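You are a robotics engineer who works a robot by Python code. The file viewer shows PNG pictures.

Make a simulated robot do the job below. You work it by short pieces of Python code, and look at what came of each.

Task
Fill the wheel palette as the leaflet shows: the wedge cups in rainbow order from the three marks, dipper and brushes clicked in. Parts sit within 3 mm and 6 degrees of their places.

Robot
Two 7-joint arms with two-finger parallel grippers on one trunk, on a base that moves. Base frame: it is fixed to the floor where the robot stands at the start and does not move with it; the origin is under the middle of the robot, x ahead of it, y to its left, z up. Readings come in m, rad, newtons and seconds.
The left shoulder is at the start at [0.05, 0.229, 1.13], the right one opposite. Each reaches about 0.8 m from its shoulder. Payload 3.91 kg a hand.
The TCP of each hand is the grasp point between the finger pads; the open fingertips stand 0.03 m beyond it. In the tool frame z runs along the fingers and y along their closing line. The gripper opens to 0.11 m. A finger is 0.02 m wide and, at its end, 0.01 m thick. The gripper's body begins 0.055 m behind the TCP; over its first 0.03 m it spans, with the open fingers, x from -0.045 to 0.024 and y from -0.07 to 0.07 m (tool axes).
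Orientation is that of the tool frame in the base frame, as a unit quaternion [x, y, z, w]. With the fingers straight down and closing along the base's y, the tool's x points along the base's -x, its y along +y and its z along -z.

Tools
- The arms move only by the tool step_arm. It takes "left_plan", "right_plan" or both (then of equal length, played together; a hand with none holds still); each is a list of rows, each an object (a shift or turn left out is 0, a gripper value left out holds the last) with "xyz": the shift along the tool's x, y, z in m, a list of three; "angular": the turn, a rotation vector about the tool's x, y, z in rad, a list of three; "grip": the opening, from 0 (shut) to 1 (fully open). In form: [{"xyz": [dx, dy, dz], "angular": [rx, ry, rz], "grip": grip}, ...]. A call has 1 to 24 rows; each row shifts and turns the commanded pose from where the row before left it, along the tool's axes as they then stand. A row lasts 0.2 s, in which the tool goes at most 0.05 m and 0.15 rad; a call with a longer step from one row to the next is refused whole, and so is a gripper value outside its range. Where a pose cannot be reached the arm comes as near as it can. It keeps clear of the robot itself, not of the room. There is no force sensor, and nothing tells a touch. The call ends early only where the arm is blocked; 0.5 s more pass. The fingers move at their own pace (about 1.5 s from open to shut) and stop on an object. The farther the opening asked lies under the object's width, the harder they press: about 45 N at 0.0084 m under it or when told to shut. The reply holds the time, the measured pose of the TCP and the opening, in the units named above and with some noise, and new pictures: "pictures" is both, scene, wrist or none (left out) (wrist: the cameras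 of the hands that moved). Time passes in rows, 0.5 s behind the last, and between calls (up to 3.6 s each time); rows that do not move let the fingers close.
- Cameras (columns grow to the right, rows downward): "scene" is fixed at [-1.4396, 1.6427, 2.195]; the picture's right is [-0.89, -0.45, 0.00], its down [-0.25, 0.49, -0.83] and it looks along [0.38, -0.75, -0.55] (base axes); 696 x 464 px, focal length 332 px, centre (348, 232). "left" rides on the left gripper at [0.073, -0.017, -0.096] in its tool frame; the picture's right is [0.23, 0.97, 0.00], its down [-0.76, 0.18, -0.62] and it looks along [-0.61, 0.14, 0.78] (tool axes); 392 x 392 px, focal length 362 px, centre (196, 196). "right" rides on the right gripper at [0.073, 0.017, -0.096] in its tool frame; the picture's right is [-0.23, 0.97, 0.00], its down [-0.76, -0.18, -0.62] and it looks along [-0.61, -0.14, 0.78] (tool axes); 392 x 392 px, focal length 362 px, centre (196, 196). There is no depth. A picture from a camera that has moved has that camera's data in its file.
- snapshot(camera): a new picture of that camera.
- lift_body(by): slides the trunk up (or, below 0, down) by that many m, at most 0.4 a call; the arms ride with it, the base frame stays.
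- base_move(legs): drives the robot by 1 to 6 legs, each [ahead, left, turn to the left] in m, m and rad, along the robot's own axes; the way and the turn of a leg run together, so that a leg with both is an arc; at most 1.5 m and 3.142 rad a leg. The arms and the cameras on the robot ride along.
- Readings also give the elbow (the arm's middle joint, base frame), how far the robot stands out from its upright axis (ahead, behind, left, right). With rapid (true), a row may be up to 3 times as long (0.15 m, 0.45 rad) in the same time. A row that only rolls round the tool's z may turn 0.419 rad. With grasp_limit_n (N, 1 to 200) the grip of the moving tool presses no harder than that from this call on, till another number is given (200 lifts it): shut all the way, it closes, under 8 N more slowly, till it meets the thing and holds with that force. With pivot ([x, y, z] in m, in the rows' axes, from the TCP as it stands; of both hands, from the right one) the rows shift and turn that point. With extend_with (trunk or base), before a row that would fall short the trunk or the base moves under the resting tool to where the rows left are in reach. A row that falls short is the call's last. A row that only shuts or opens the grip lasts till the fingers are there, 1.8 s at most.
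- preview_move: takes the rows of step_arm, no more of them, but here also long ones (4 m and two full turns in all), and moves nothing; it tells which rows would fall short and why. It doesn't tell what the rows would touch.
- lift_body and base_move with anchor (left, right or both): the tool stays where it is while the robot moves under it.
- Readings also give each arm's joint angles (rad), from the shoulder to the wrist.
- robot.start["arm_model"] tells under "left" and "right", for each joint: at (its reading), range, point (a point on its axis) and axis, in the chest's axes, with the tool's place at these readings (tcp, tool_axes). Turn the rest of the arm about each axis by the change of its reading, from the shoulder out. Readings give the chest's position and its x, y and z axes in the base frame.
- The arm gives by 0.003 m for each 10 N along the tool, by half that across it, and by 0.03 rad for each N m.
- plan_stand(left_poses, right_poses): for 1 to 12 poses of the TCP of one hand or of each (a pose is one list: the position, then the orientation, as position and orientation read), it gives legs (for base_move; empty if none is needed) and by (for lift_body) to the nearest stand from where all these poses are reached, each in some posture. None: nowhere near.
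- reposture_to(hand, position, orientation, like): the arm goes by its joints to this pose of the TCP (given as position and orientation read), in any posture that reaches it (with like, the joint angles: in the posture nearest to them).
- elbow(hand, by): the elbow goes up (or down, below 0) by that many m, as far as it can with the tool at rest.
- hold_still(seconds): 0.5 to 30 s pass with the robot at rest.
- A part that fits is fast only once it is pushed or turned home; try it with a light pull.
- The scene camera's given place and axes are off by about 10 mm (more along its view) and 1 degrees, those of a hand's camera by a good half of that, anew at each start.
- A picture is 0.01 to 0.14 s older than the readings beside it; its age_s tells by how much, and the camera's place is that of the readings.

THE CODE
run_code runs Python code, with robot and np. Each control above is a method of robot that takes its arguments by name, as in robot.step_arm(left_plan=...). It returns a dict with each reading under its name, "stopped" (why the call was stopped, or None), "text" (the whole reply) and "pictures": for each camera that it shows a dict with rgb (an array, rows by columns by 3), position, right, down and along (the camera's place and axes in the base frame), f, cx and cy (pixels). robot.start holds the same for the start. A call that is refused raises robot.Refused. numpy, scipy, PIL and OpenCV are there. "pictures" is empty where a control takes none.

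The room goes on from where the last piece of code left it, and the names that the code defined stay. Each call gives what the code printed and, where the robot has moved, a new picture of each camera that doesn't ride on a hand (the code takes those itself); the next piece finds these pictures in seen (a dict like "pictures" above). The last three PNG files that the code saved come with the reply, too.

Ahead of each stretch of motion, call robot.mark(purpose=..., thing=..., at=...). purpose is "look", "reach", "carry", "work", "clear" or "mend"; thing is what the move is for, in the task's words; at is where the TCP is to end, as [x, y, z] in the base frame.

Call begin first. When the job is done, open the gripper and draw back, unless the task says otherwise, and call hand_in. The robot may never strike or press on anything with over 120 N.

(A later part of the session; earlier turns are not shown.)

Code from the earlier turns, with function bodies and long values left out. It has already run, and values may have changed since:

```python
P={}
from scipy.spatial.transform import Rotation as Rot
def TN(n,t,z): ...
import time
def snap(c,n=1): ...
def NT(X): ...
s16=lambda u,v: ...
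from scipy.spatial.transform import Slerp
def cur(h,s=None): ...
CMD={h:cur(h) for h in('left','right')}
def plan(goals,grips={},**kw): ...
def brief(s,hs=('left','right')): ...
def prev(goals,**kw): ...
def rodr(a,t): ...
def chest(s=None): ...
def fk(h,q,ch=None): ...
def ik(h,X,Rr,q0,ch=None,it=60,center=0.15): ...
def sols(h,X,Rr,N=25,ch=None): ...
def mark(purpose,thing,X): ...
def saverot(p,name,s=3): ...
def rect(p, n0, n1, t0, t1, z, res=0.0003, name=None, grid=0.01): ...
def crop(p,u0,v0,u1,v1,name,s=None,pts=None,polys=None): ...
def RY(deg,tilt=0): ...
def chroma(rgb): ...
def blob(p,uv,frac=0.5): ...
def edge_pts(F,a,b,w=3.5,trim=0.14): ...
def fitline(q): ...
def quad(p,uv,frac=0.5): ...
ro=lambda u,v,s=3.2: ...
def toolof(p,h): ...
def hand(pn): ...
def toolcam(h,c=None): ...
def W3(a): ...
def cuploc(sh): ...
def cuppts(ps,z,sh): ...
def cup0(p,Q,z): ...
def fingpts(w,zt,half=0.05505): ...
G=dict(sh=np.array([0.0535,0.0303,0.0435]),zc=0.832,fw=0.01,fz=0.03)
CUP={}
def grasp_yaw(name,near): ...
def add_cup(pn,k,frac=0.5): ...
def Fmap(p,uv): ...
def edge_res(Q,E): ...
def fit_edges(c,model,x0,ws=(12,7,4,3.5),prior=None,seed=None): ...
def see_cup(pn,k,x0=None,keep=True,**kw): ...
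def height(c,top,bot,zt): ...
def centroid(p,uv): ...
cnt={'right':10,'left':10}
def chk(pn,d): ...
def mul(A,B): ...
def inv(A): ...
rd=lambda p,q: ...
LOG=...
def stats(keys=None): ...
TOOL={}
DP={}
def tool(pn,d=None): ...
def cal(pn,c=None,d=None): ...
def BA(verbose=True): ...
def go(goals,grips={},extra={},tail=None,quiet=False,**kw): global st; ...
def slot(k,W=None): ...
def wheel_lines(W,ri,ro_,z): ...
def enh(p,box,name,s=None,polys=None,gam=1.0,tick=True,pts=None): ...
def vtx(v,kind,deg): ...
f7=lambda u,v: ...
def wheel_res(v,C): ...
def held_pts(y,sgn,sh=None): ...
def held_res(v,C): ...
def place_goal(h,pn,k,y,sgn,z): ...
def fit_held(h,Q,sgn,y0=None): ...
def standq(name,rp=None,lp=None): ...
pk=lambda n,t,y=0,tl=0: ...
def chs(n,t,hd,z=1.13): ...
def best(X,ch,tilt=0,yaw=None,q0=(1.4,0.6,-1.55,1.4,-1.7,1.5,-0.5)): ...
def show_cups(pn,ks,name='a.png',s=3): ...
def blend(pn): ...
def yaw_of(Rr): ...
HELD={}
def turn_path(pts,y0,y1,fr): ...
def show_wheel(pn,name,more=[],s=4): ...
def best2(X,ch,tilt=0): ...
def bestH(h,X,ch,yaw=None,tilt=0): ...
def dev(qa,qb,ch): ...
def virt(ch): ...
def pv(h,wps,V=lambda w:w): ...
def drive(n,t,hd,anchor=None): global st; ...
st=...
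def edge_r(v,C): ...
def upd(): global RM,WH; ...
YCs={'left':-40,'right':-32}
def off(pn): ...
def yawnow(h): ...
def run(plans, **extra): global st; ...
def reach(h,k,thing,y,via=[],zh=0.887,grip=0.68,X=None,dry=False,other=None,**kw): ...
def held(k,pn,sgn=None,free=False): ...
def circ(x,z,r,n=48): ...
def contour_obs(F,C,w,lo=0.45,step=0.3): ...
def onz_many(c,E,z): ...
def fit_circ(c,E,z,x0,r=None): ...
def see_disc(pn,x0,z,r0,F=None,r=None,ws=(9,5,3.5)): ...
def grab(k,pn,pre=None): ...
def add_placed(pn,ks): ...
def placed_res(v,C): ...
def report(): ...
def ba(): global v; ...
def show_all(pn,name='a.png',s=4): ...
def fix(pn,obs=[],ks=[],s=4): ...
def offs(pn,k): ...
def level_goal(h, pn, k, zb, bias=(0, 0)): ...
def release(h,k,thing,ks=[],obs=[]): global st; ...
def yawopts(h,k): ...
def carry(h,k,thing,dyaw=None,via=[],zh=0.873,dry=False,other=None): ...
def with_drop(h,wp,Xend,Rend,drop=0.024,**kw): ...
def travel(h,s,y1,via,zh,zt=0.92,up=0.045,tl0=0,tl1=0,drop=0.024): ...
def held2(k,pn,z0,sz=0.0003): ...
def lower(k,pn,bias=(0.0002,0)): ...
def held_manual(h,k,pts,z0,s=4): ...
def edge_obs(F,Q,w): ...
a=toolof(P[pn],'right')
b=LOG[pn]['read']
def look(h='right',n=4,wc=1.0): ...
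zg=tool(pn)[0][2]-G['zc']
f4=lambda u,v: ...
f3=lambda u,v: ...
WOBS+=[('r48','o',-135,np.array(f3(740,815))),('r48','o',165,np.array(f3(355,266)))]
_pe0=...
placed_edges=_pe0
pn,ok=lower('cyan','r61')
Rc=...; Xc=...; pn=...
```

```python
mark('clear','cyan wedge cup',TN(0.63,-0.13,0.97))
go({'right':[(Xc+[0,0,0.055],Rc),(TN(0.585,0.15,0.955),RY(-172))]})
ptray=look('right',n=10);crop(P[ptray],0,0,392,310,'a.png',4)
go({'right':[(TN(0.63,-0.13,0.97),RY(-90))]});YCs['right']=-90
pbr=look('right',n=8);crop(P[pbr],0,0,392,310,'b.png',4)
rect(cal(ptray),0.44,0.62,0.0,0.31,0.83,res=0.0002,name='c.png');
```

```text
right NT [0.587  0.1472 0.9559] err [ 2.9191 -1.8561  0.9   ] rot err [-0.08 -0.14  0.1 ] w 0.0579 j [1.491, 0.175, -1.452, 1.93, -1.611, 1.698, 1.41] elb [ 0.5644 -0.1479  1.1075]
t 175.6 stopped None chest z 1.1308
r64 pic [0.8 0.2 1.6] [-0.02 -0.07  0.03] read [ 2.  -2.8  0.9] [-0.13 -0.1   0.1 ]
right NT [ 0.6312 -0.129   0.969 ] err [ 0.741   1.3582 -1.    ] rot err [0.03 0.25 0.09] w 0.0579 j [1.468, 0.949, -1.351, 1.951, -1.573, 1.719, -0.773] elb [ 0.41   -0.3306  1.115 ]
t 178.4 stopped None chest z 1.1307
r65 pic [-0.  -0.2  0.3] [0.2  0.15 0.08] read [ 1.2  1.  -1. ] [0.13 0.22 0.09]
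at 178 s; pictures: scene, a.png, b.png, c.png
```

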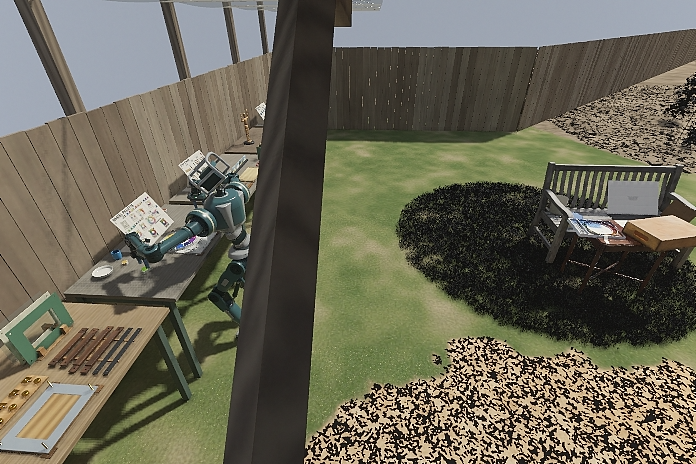

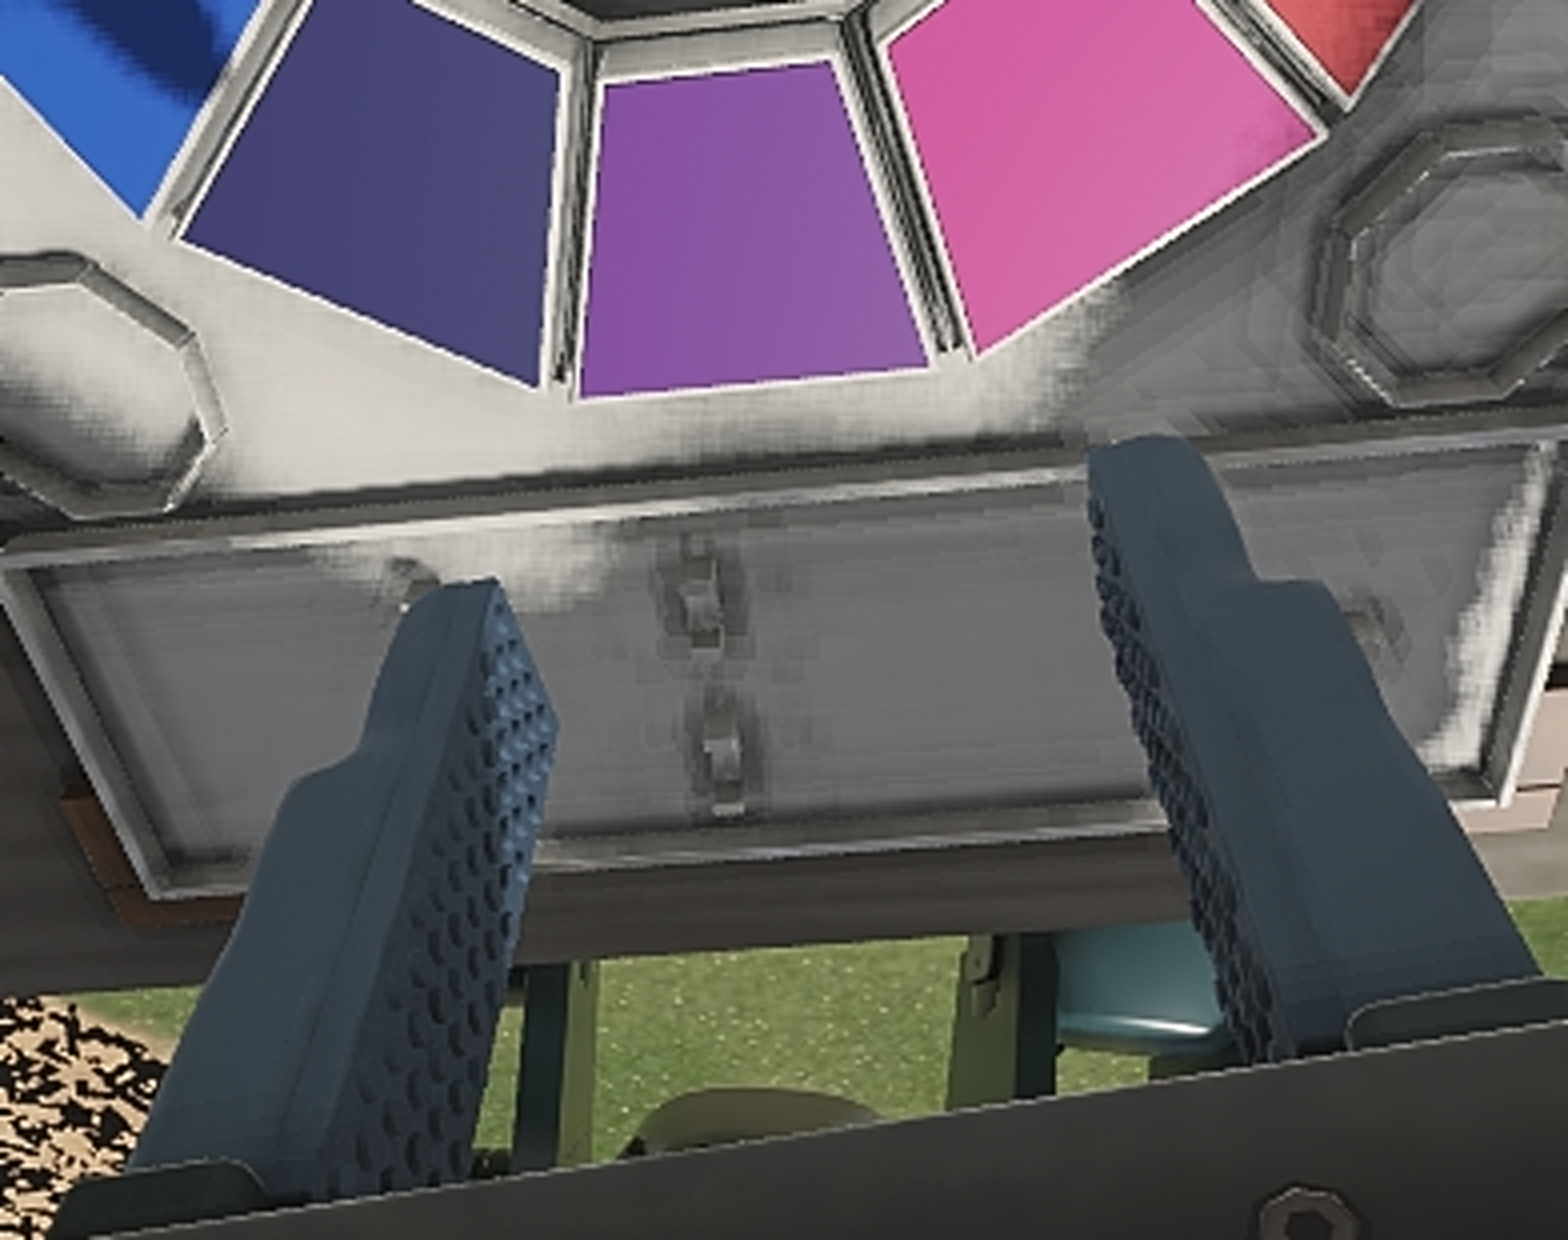

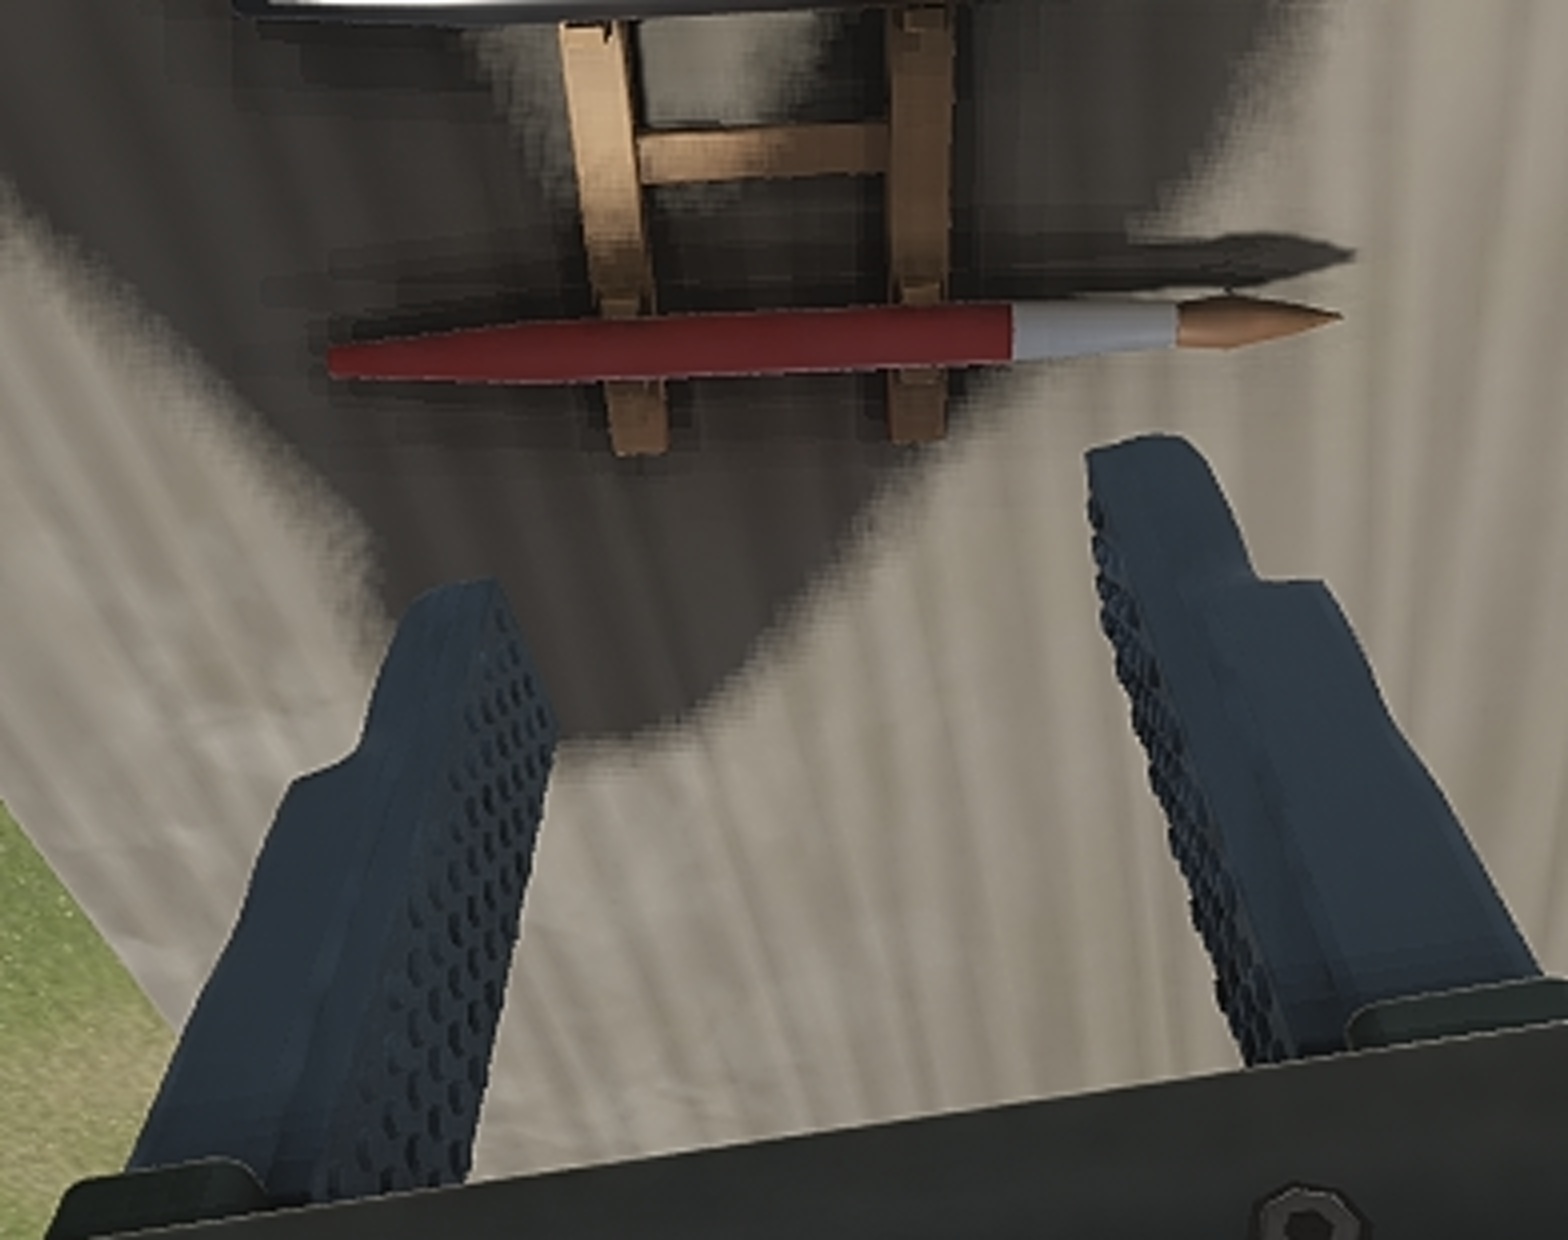

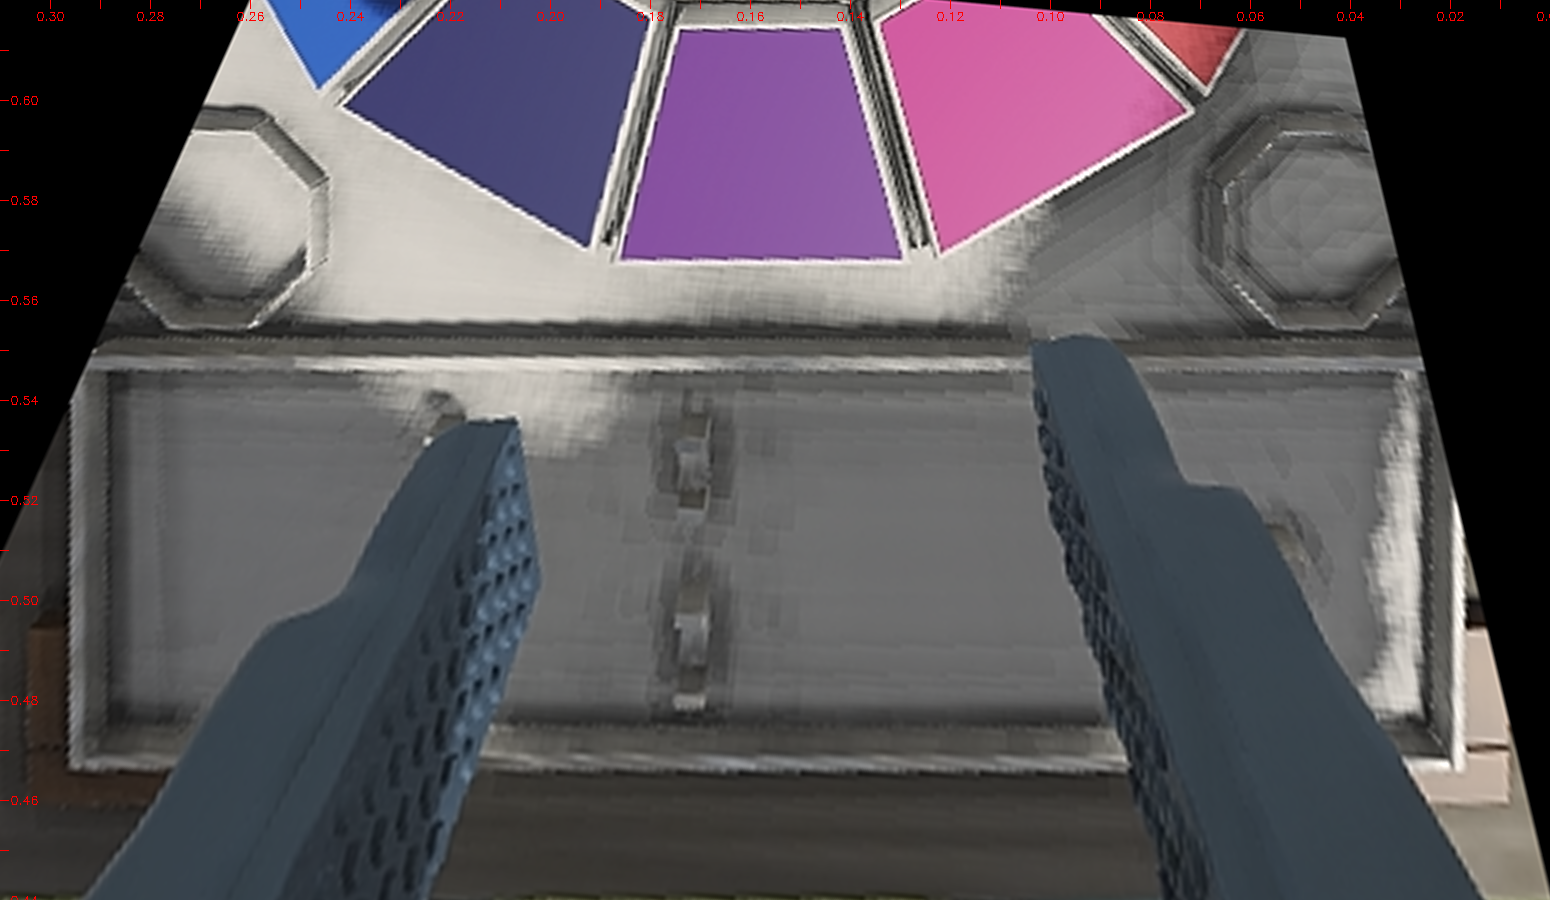

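```python
import inspect
pn=look('left',n=6,wc=2)
print(pn,CUP['lime'],np.degrees(CUP['lime'][2]),yawnow('left'),NT(CMD['left'][0]))
see_cup(pn,'lime',keep=False);show_cups(pn,['lime'])
crop(P[pn],0,0,392,392,'b.png',3)
sc=robot.snapshot(camera='scene');print(sc.keys() if isinstance(sc,dict) else sc)
```

```text
l26 pic [-0.2  0.6 -0.6] [ 0.01 -0.07  0.08] read [ 0.2 -0.2  1.3] [-0.07 -0.14 -0.04]
l26 [0.7462 0.4885 2.6396] 151.23950532816673 60.805227374487266 [0.7454 0.4882 0.8895]
  edges [61 62 36 53] rms 0.12 out 0
l26 lime [0.7463 0.4891] 151.2 moved [0.1759 0.6588] -0.0
dict_keys(['stopped', 'text', 'taken', 'pictures'])
at 178 s; pictures: a.png, b.png
```

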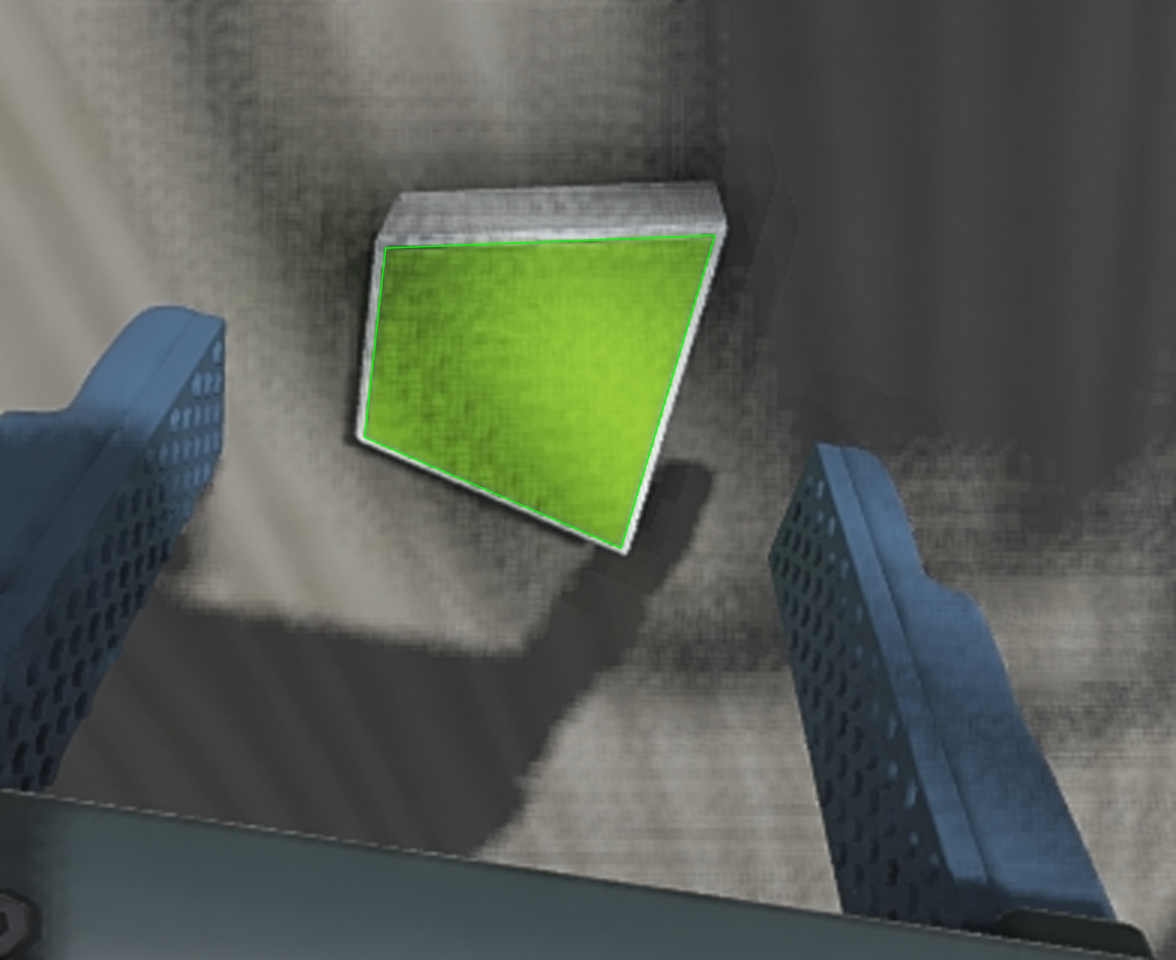

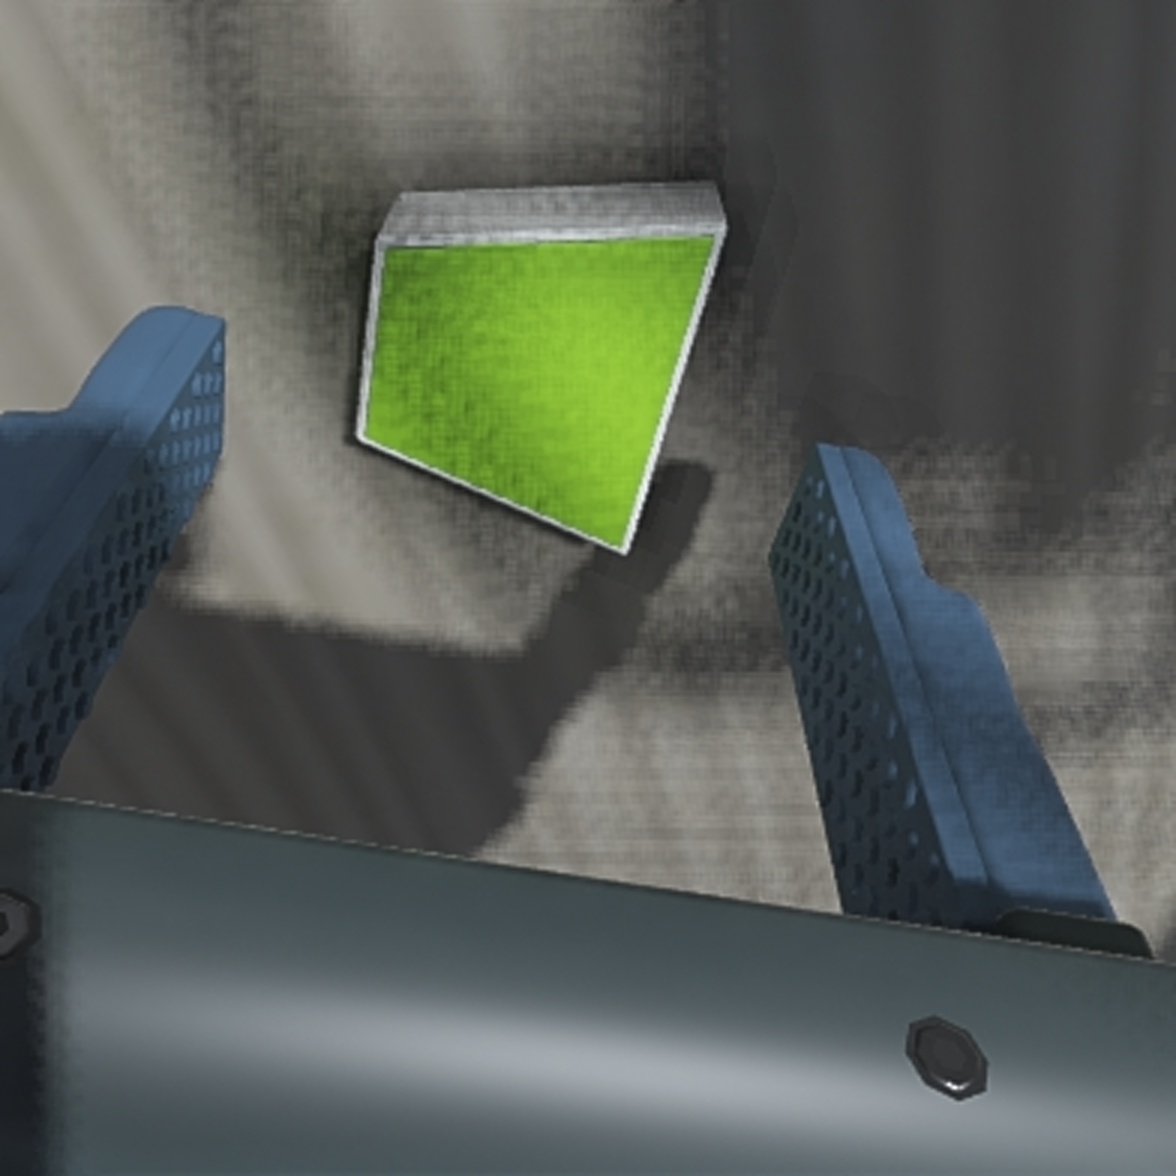

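```python
pn=grab('lime',pn)
pn=carry('left','lime','lime wedge cup',dyaw=-121)
```

```text
left NT [0.749  0.4887 0.8603] err [2.6337 0.7114 0.9688] rot err [ 0.01 -0.07  0.05] w 0.046 j [1.08, 1.292, -1.246, 1.791, 1.41, -1.456, 1.754] elb [0.5042 0.6631 1.086 ]
t 181.3 stopped None chest z 1.1307
l27 pic [-0.5  1.5  0. ] [ 0.04 -0.04  0.03] read [ 2.7 -0.4  1. ] [-0.02 -0.07  0.05]
  edges [68 74 40 61] rms 0.16 out 1
held lime 1 xyz [ 0.67  0.11 21.04] yaw,rx,ry [ 0.04 -0.01 -0.07]
turn -121 20 every row is in reach
left NT [0.7679 0.2012 0.8733] err [ 2.1207  0.8715 -0.9419] rot err [ 0.15  0.07 -0.04] w 0.046 j [1.272, 0.515, -1.365, 1.567, 1.309, -1.625, 0.169] elb [0.6437 0.4759 1.0533]
t 185.7 stopped None chest z 1.1314
l28 pic [ 0.5 -1.2 -2. ] [ 0.07 -0.08  0.17] read [ 2.3 -0.  -0.9] [ 0.16  0.01 -0.04]
  edges [68 74 40 56] rms 0.18 out 4
held lime 1 xyz [ 0.91  0.07 21.03] yaw,rx,ry [-0.14 -0.02  1.88]
moved in the hand by px 1.9181091101344805
at 186 s; pictures: scene, a.png, b.png
```

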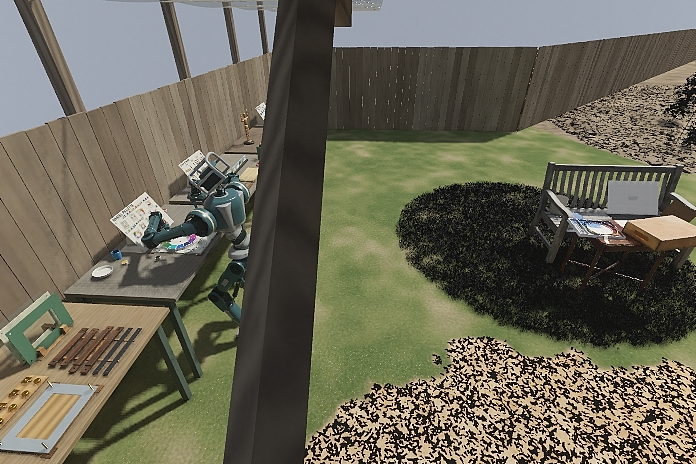

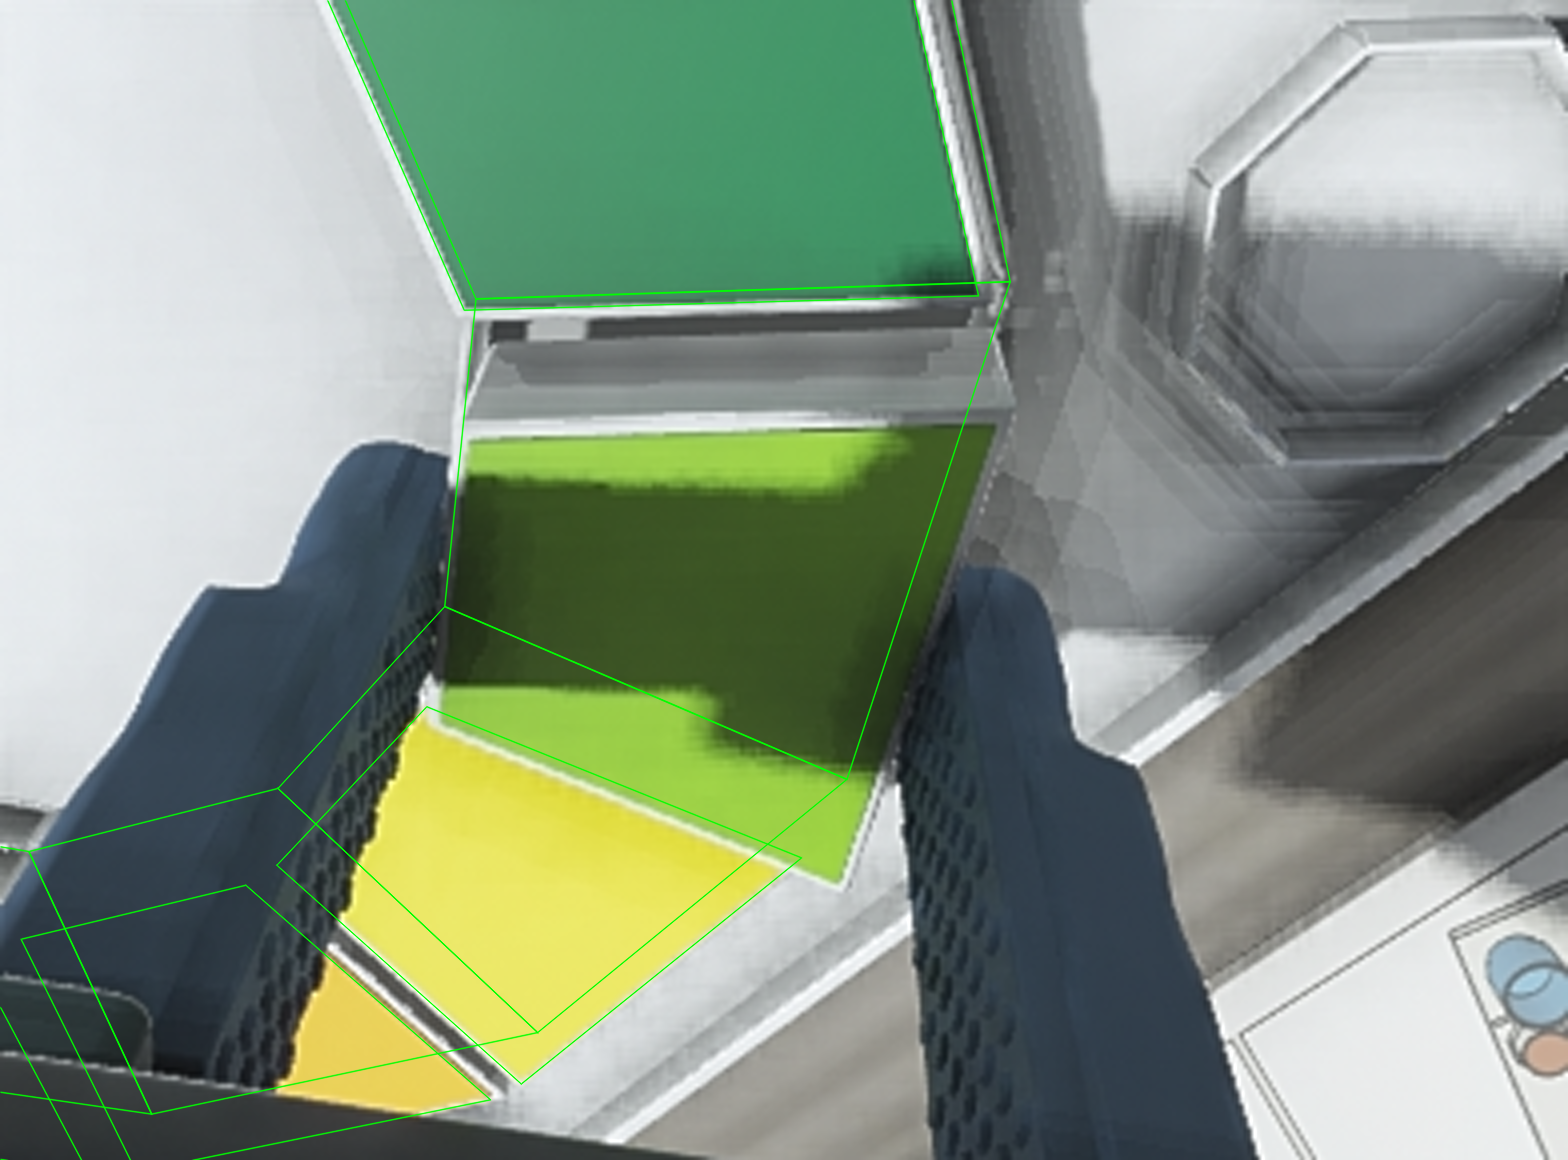

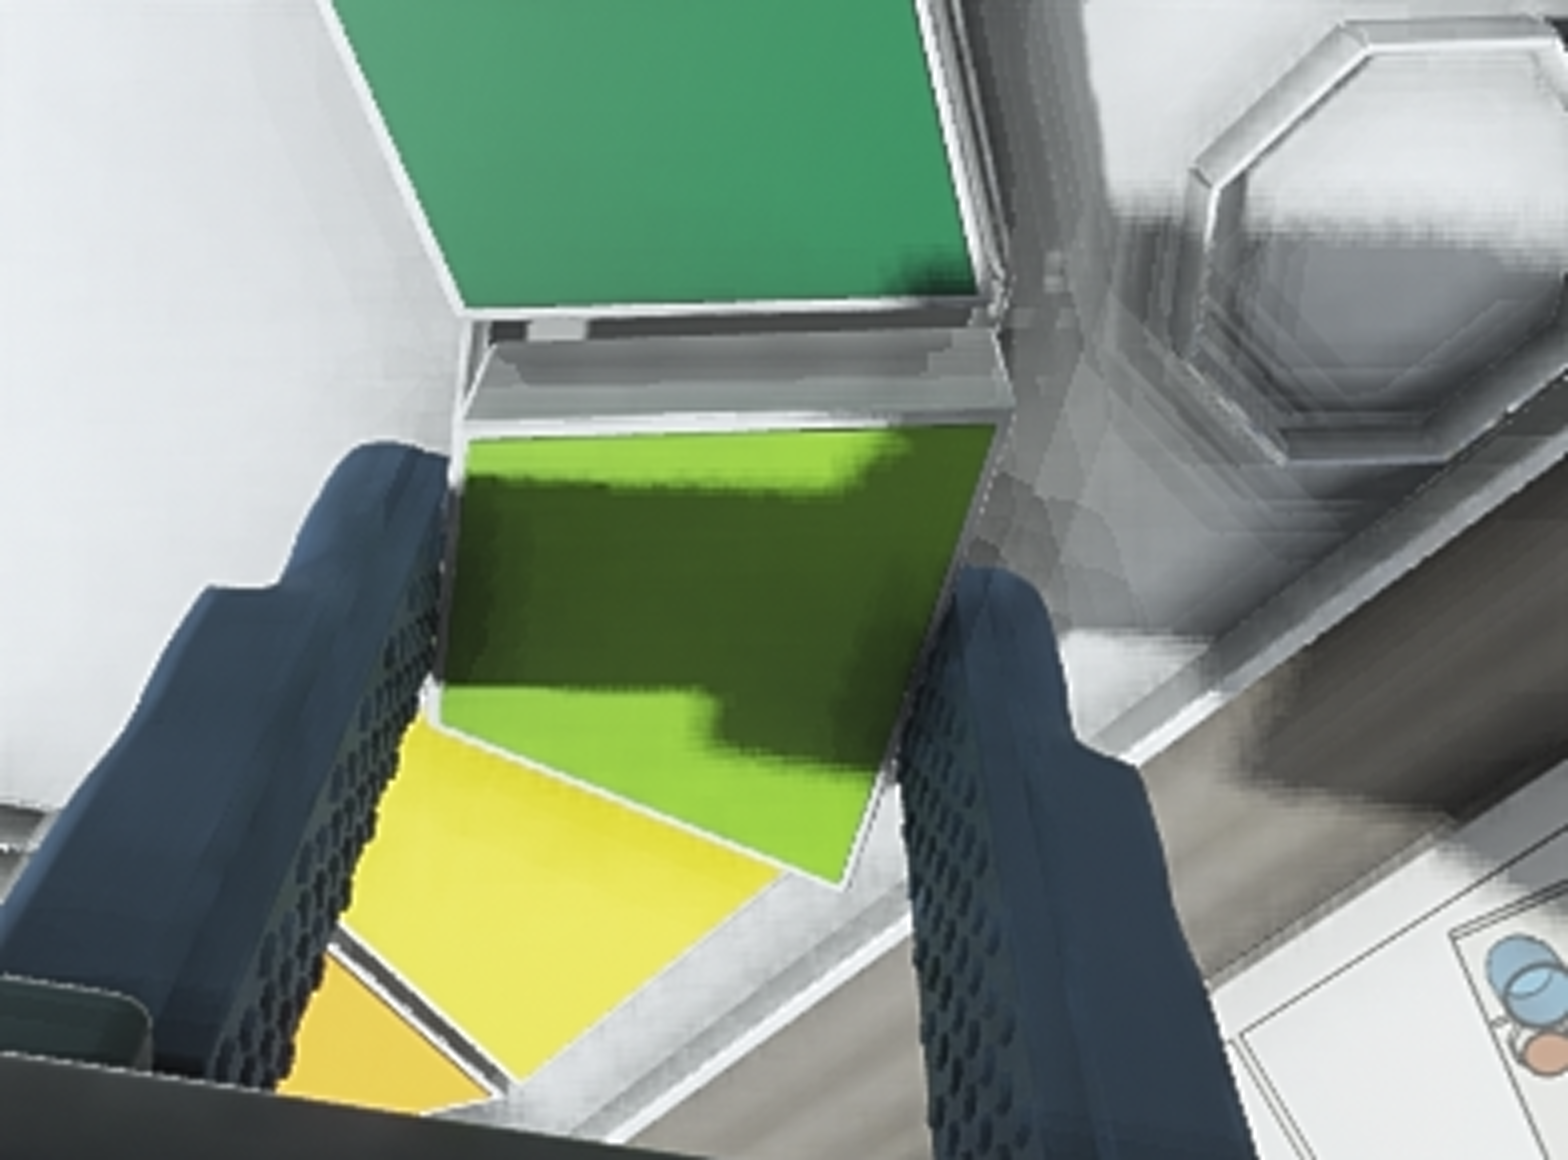

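```python
fix(pn,ks=['green']);offs(pn,'lime')
crop(P[pn],90,60,280,240,'a.png',8,polys=[HELD['lime']['Q'],HELD['lime']['g']['Q']])
crop(P['l27'],90,60,280,240,'b.png',8,polys=[HELD['lime']['g']['Q']])
print(HELD['lime']['Q']-HELD['lime']['g']['Q'])
```

```text
pose fix [-0.05  0.16  1.16] [ 0.    0.   -0.01] res px [] edges [('green', 18)] 0.11
bottom: radial 0.65 tangential 0.26 mm, turn 0.18 deg, z [0.834  0.8358 0.8354 0.8343]
[[ 0.2522 -1.9181]
 [ 0.2495  0.2949]
 [-0.4609  0.1703]
 [ 0.3264 -1.1137]]
at 186 s; pictures: a.png, b.png
```

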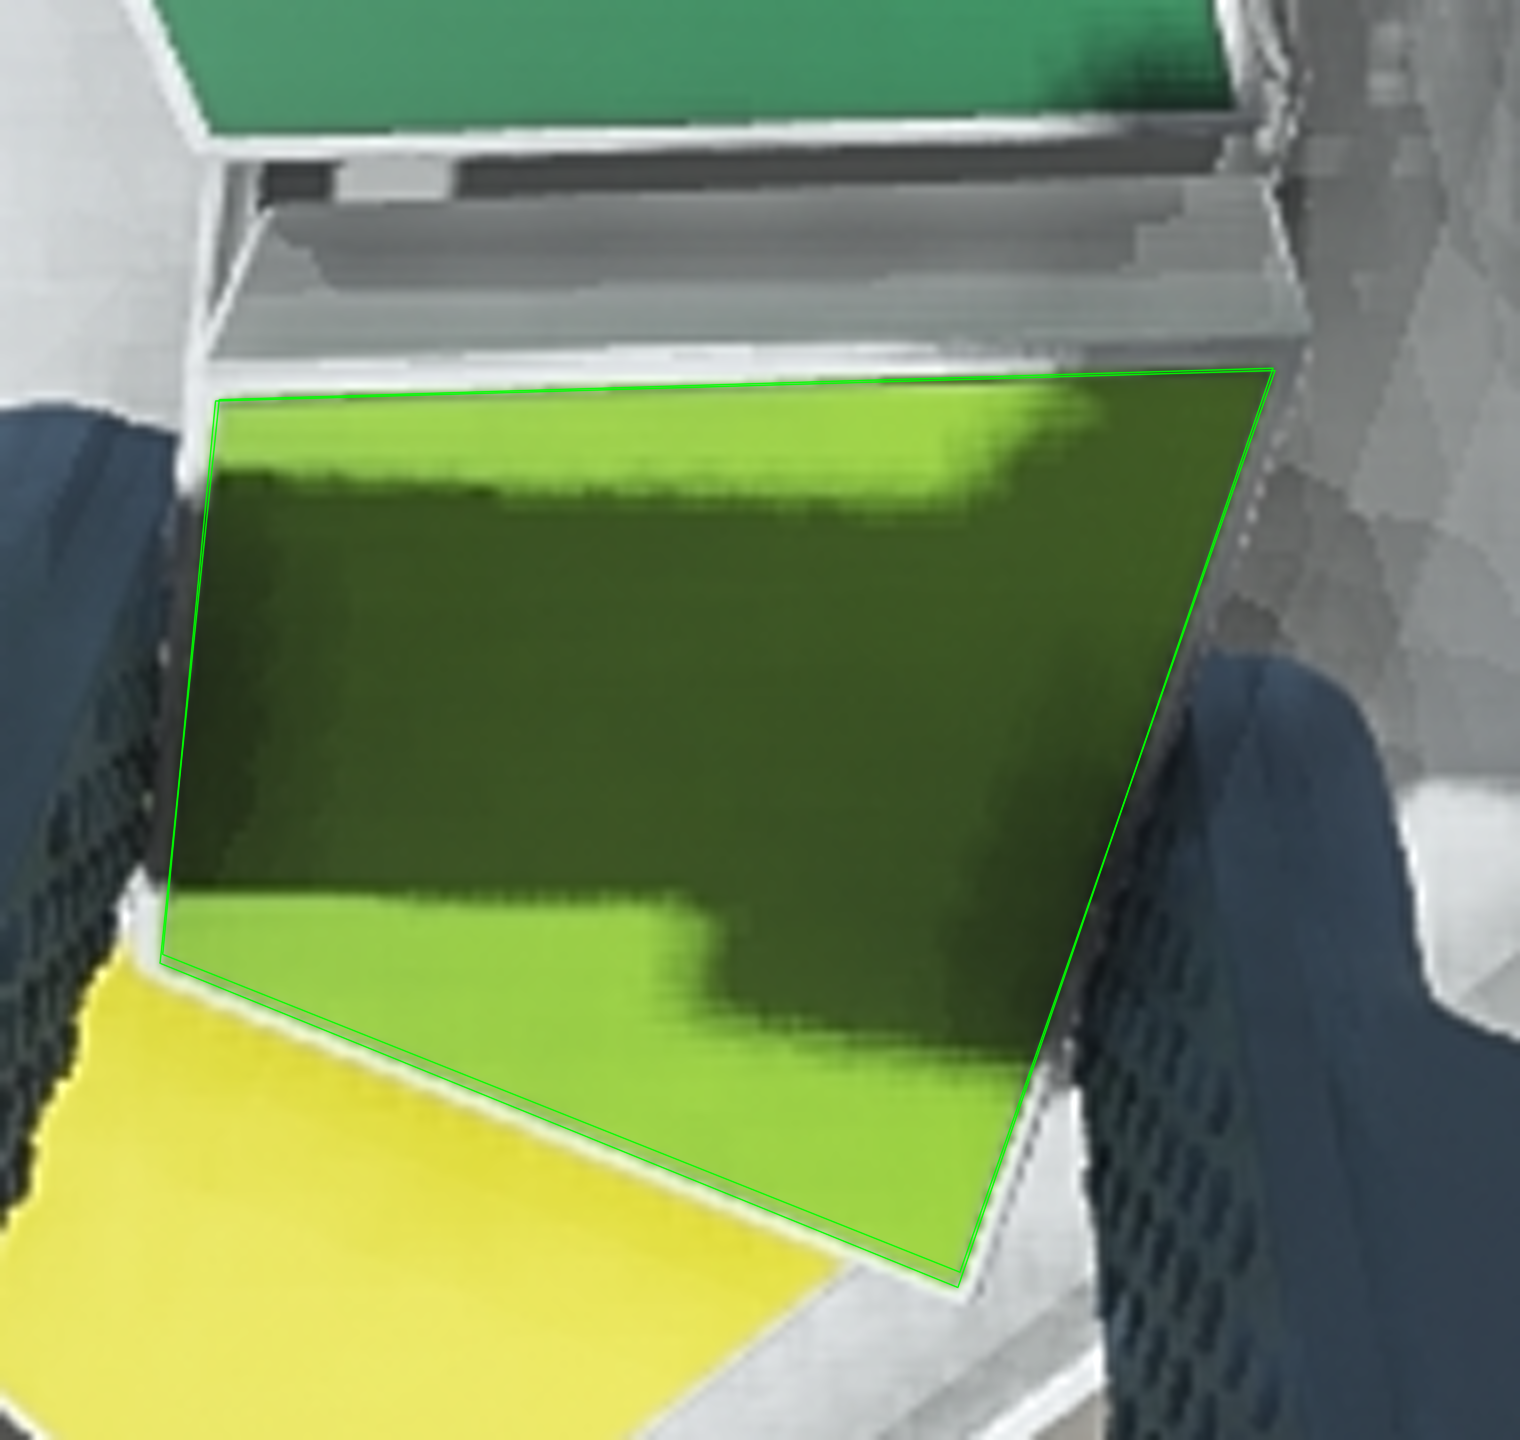

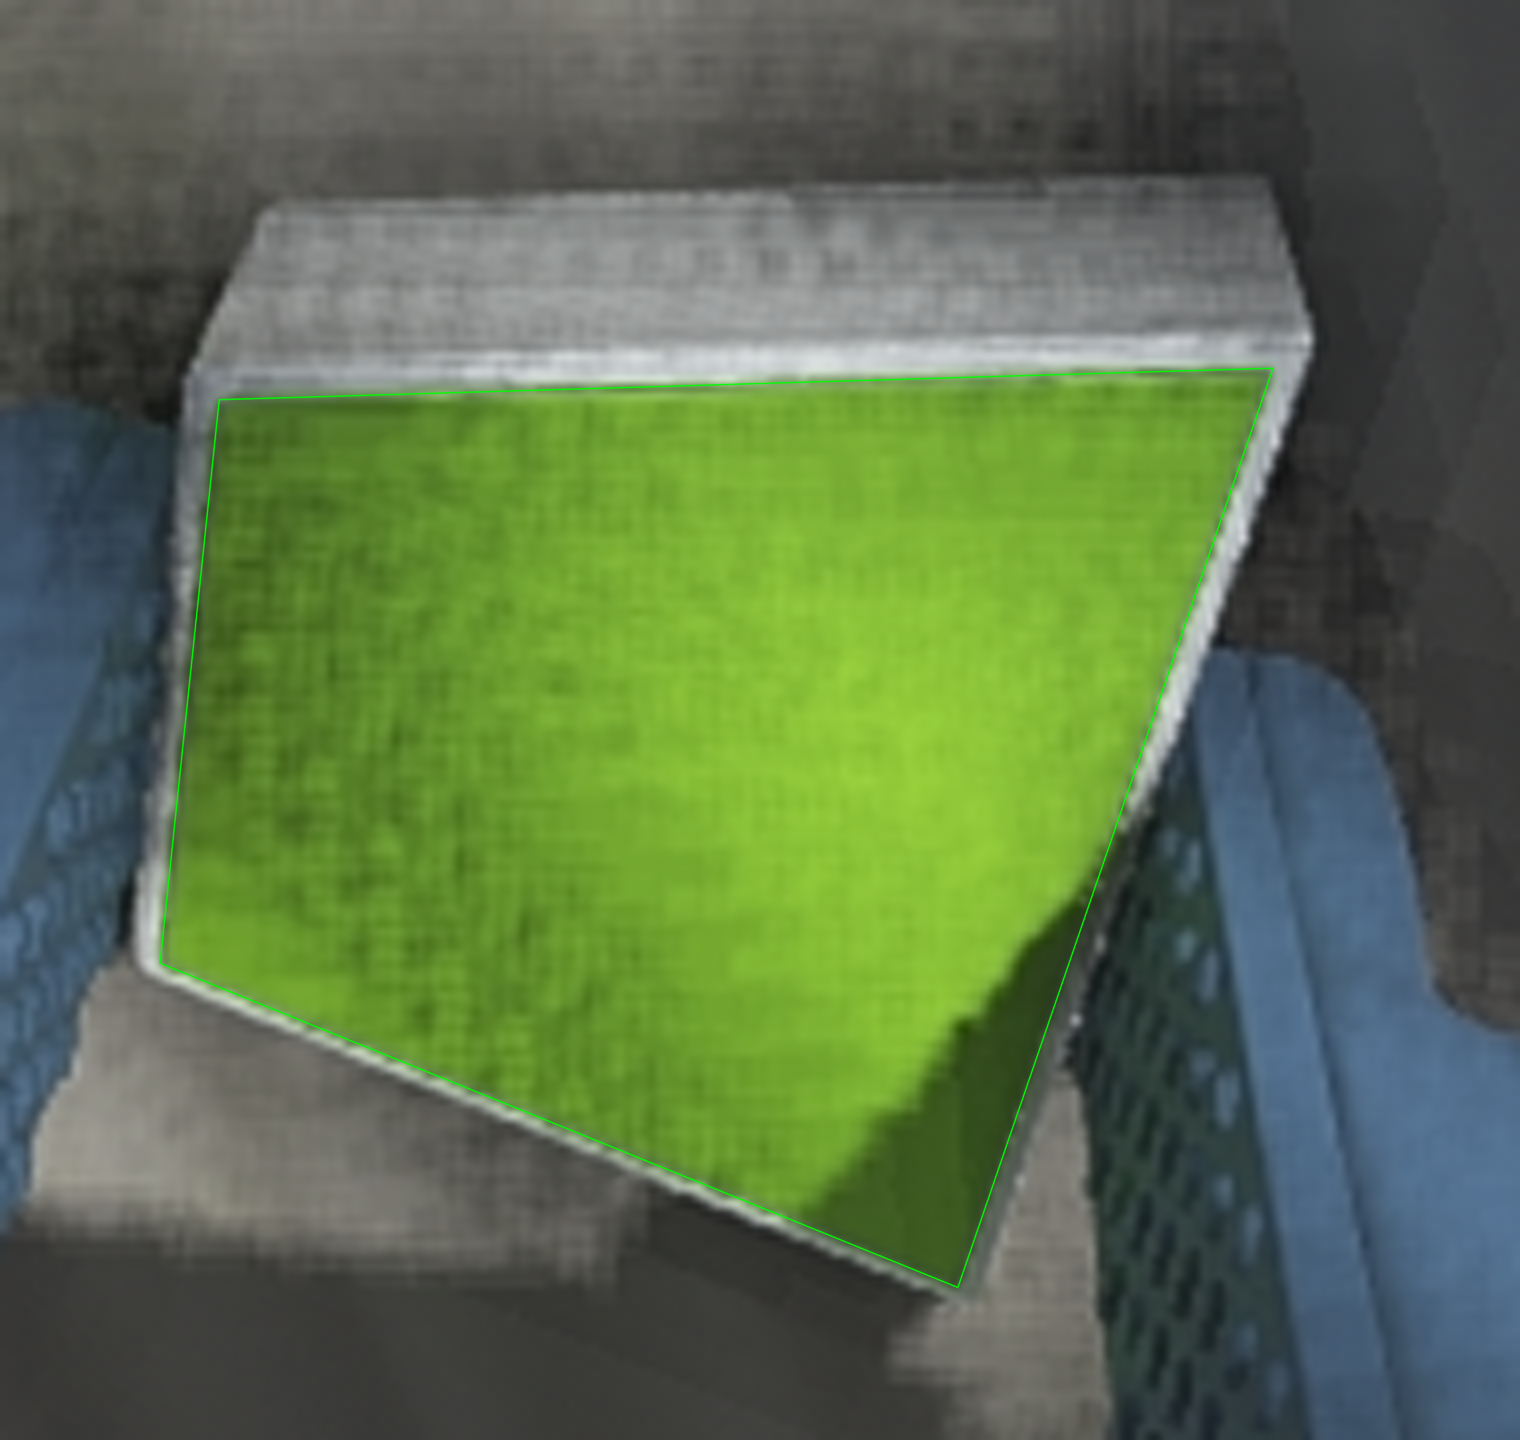

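```python
g=HELD['lime']['g'];HELD['lime']['y']=g['y'].copy();HELD['lime']['Q']=g['Q'].copy()
fix(pn,ks=['green','amber']) if False else None
offs(pn,'lime')
pn,ok=lower('lime',pn);print(ok)
crop(P[pn],0,0,392,290,'b.png',4,polys=[g['Q']])
```

```text
bottom: radial 0.68 tangential -0.61 mm, turn 0.01 deg, z [0.8349 0.8349 0.8348 0.8348]
move [ -0.7   0.3 -10.2] [-0.1  -0.01 -0.01]
left NT [0.7668 0.2005 0.865 ] err [ 1.0882 -0.2624  1.9147] rot err [ 0.13  0.07 -0.05] w 0.046 j [1.269, 0.518, -1.391, 1.564, 1.309, -1.597, 0.169] elb [0.6427 0.4758 1.0547]
t 186.7 stopped None chest z 1.1316
l29 pic [ 0.  -0.5  1.1] [ 0.08 -0.08  0.17] read [ 0.9 -0.7  1.9] [ 0.14  0.02 -0.05]
  edges [68 75 40 61] rms 0.11 out 0
held lime 1 xyz [ 0.74  0.06 20.73] yaw,rx,ry [ 0.03 -0.01  0.37]
slip px 0.4
True
at 187 s; pictures: scene, b.png
```

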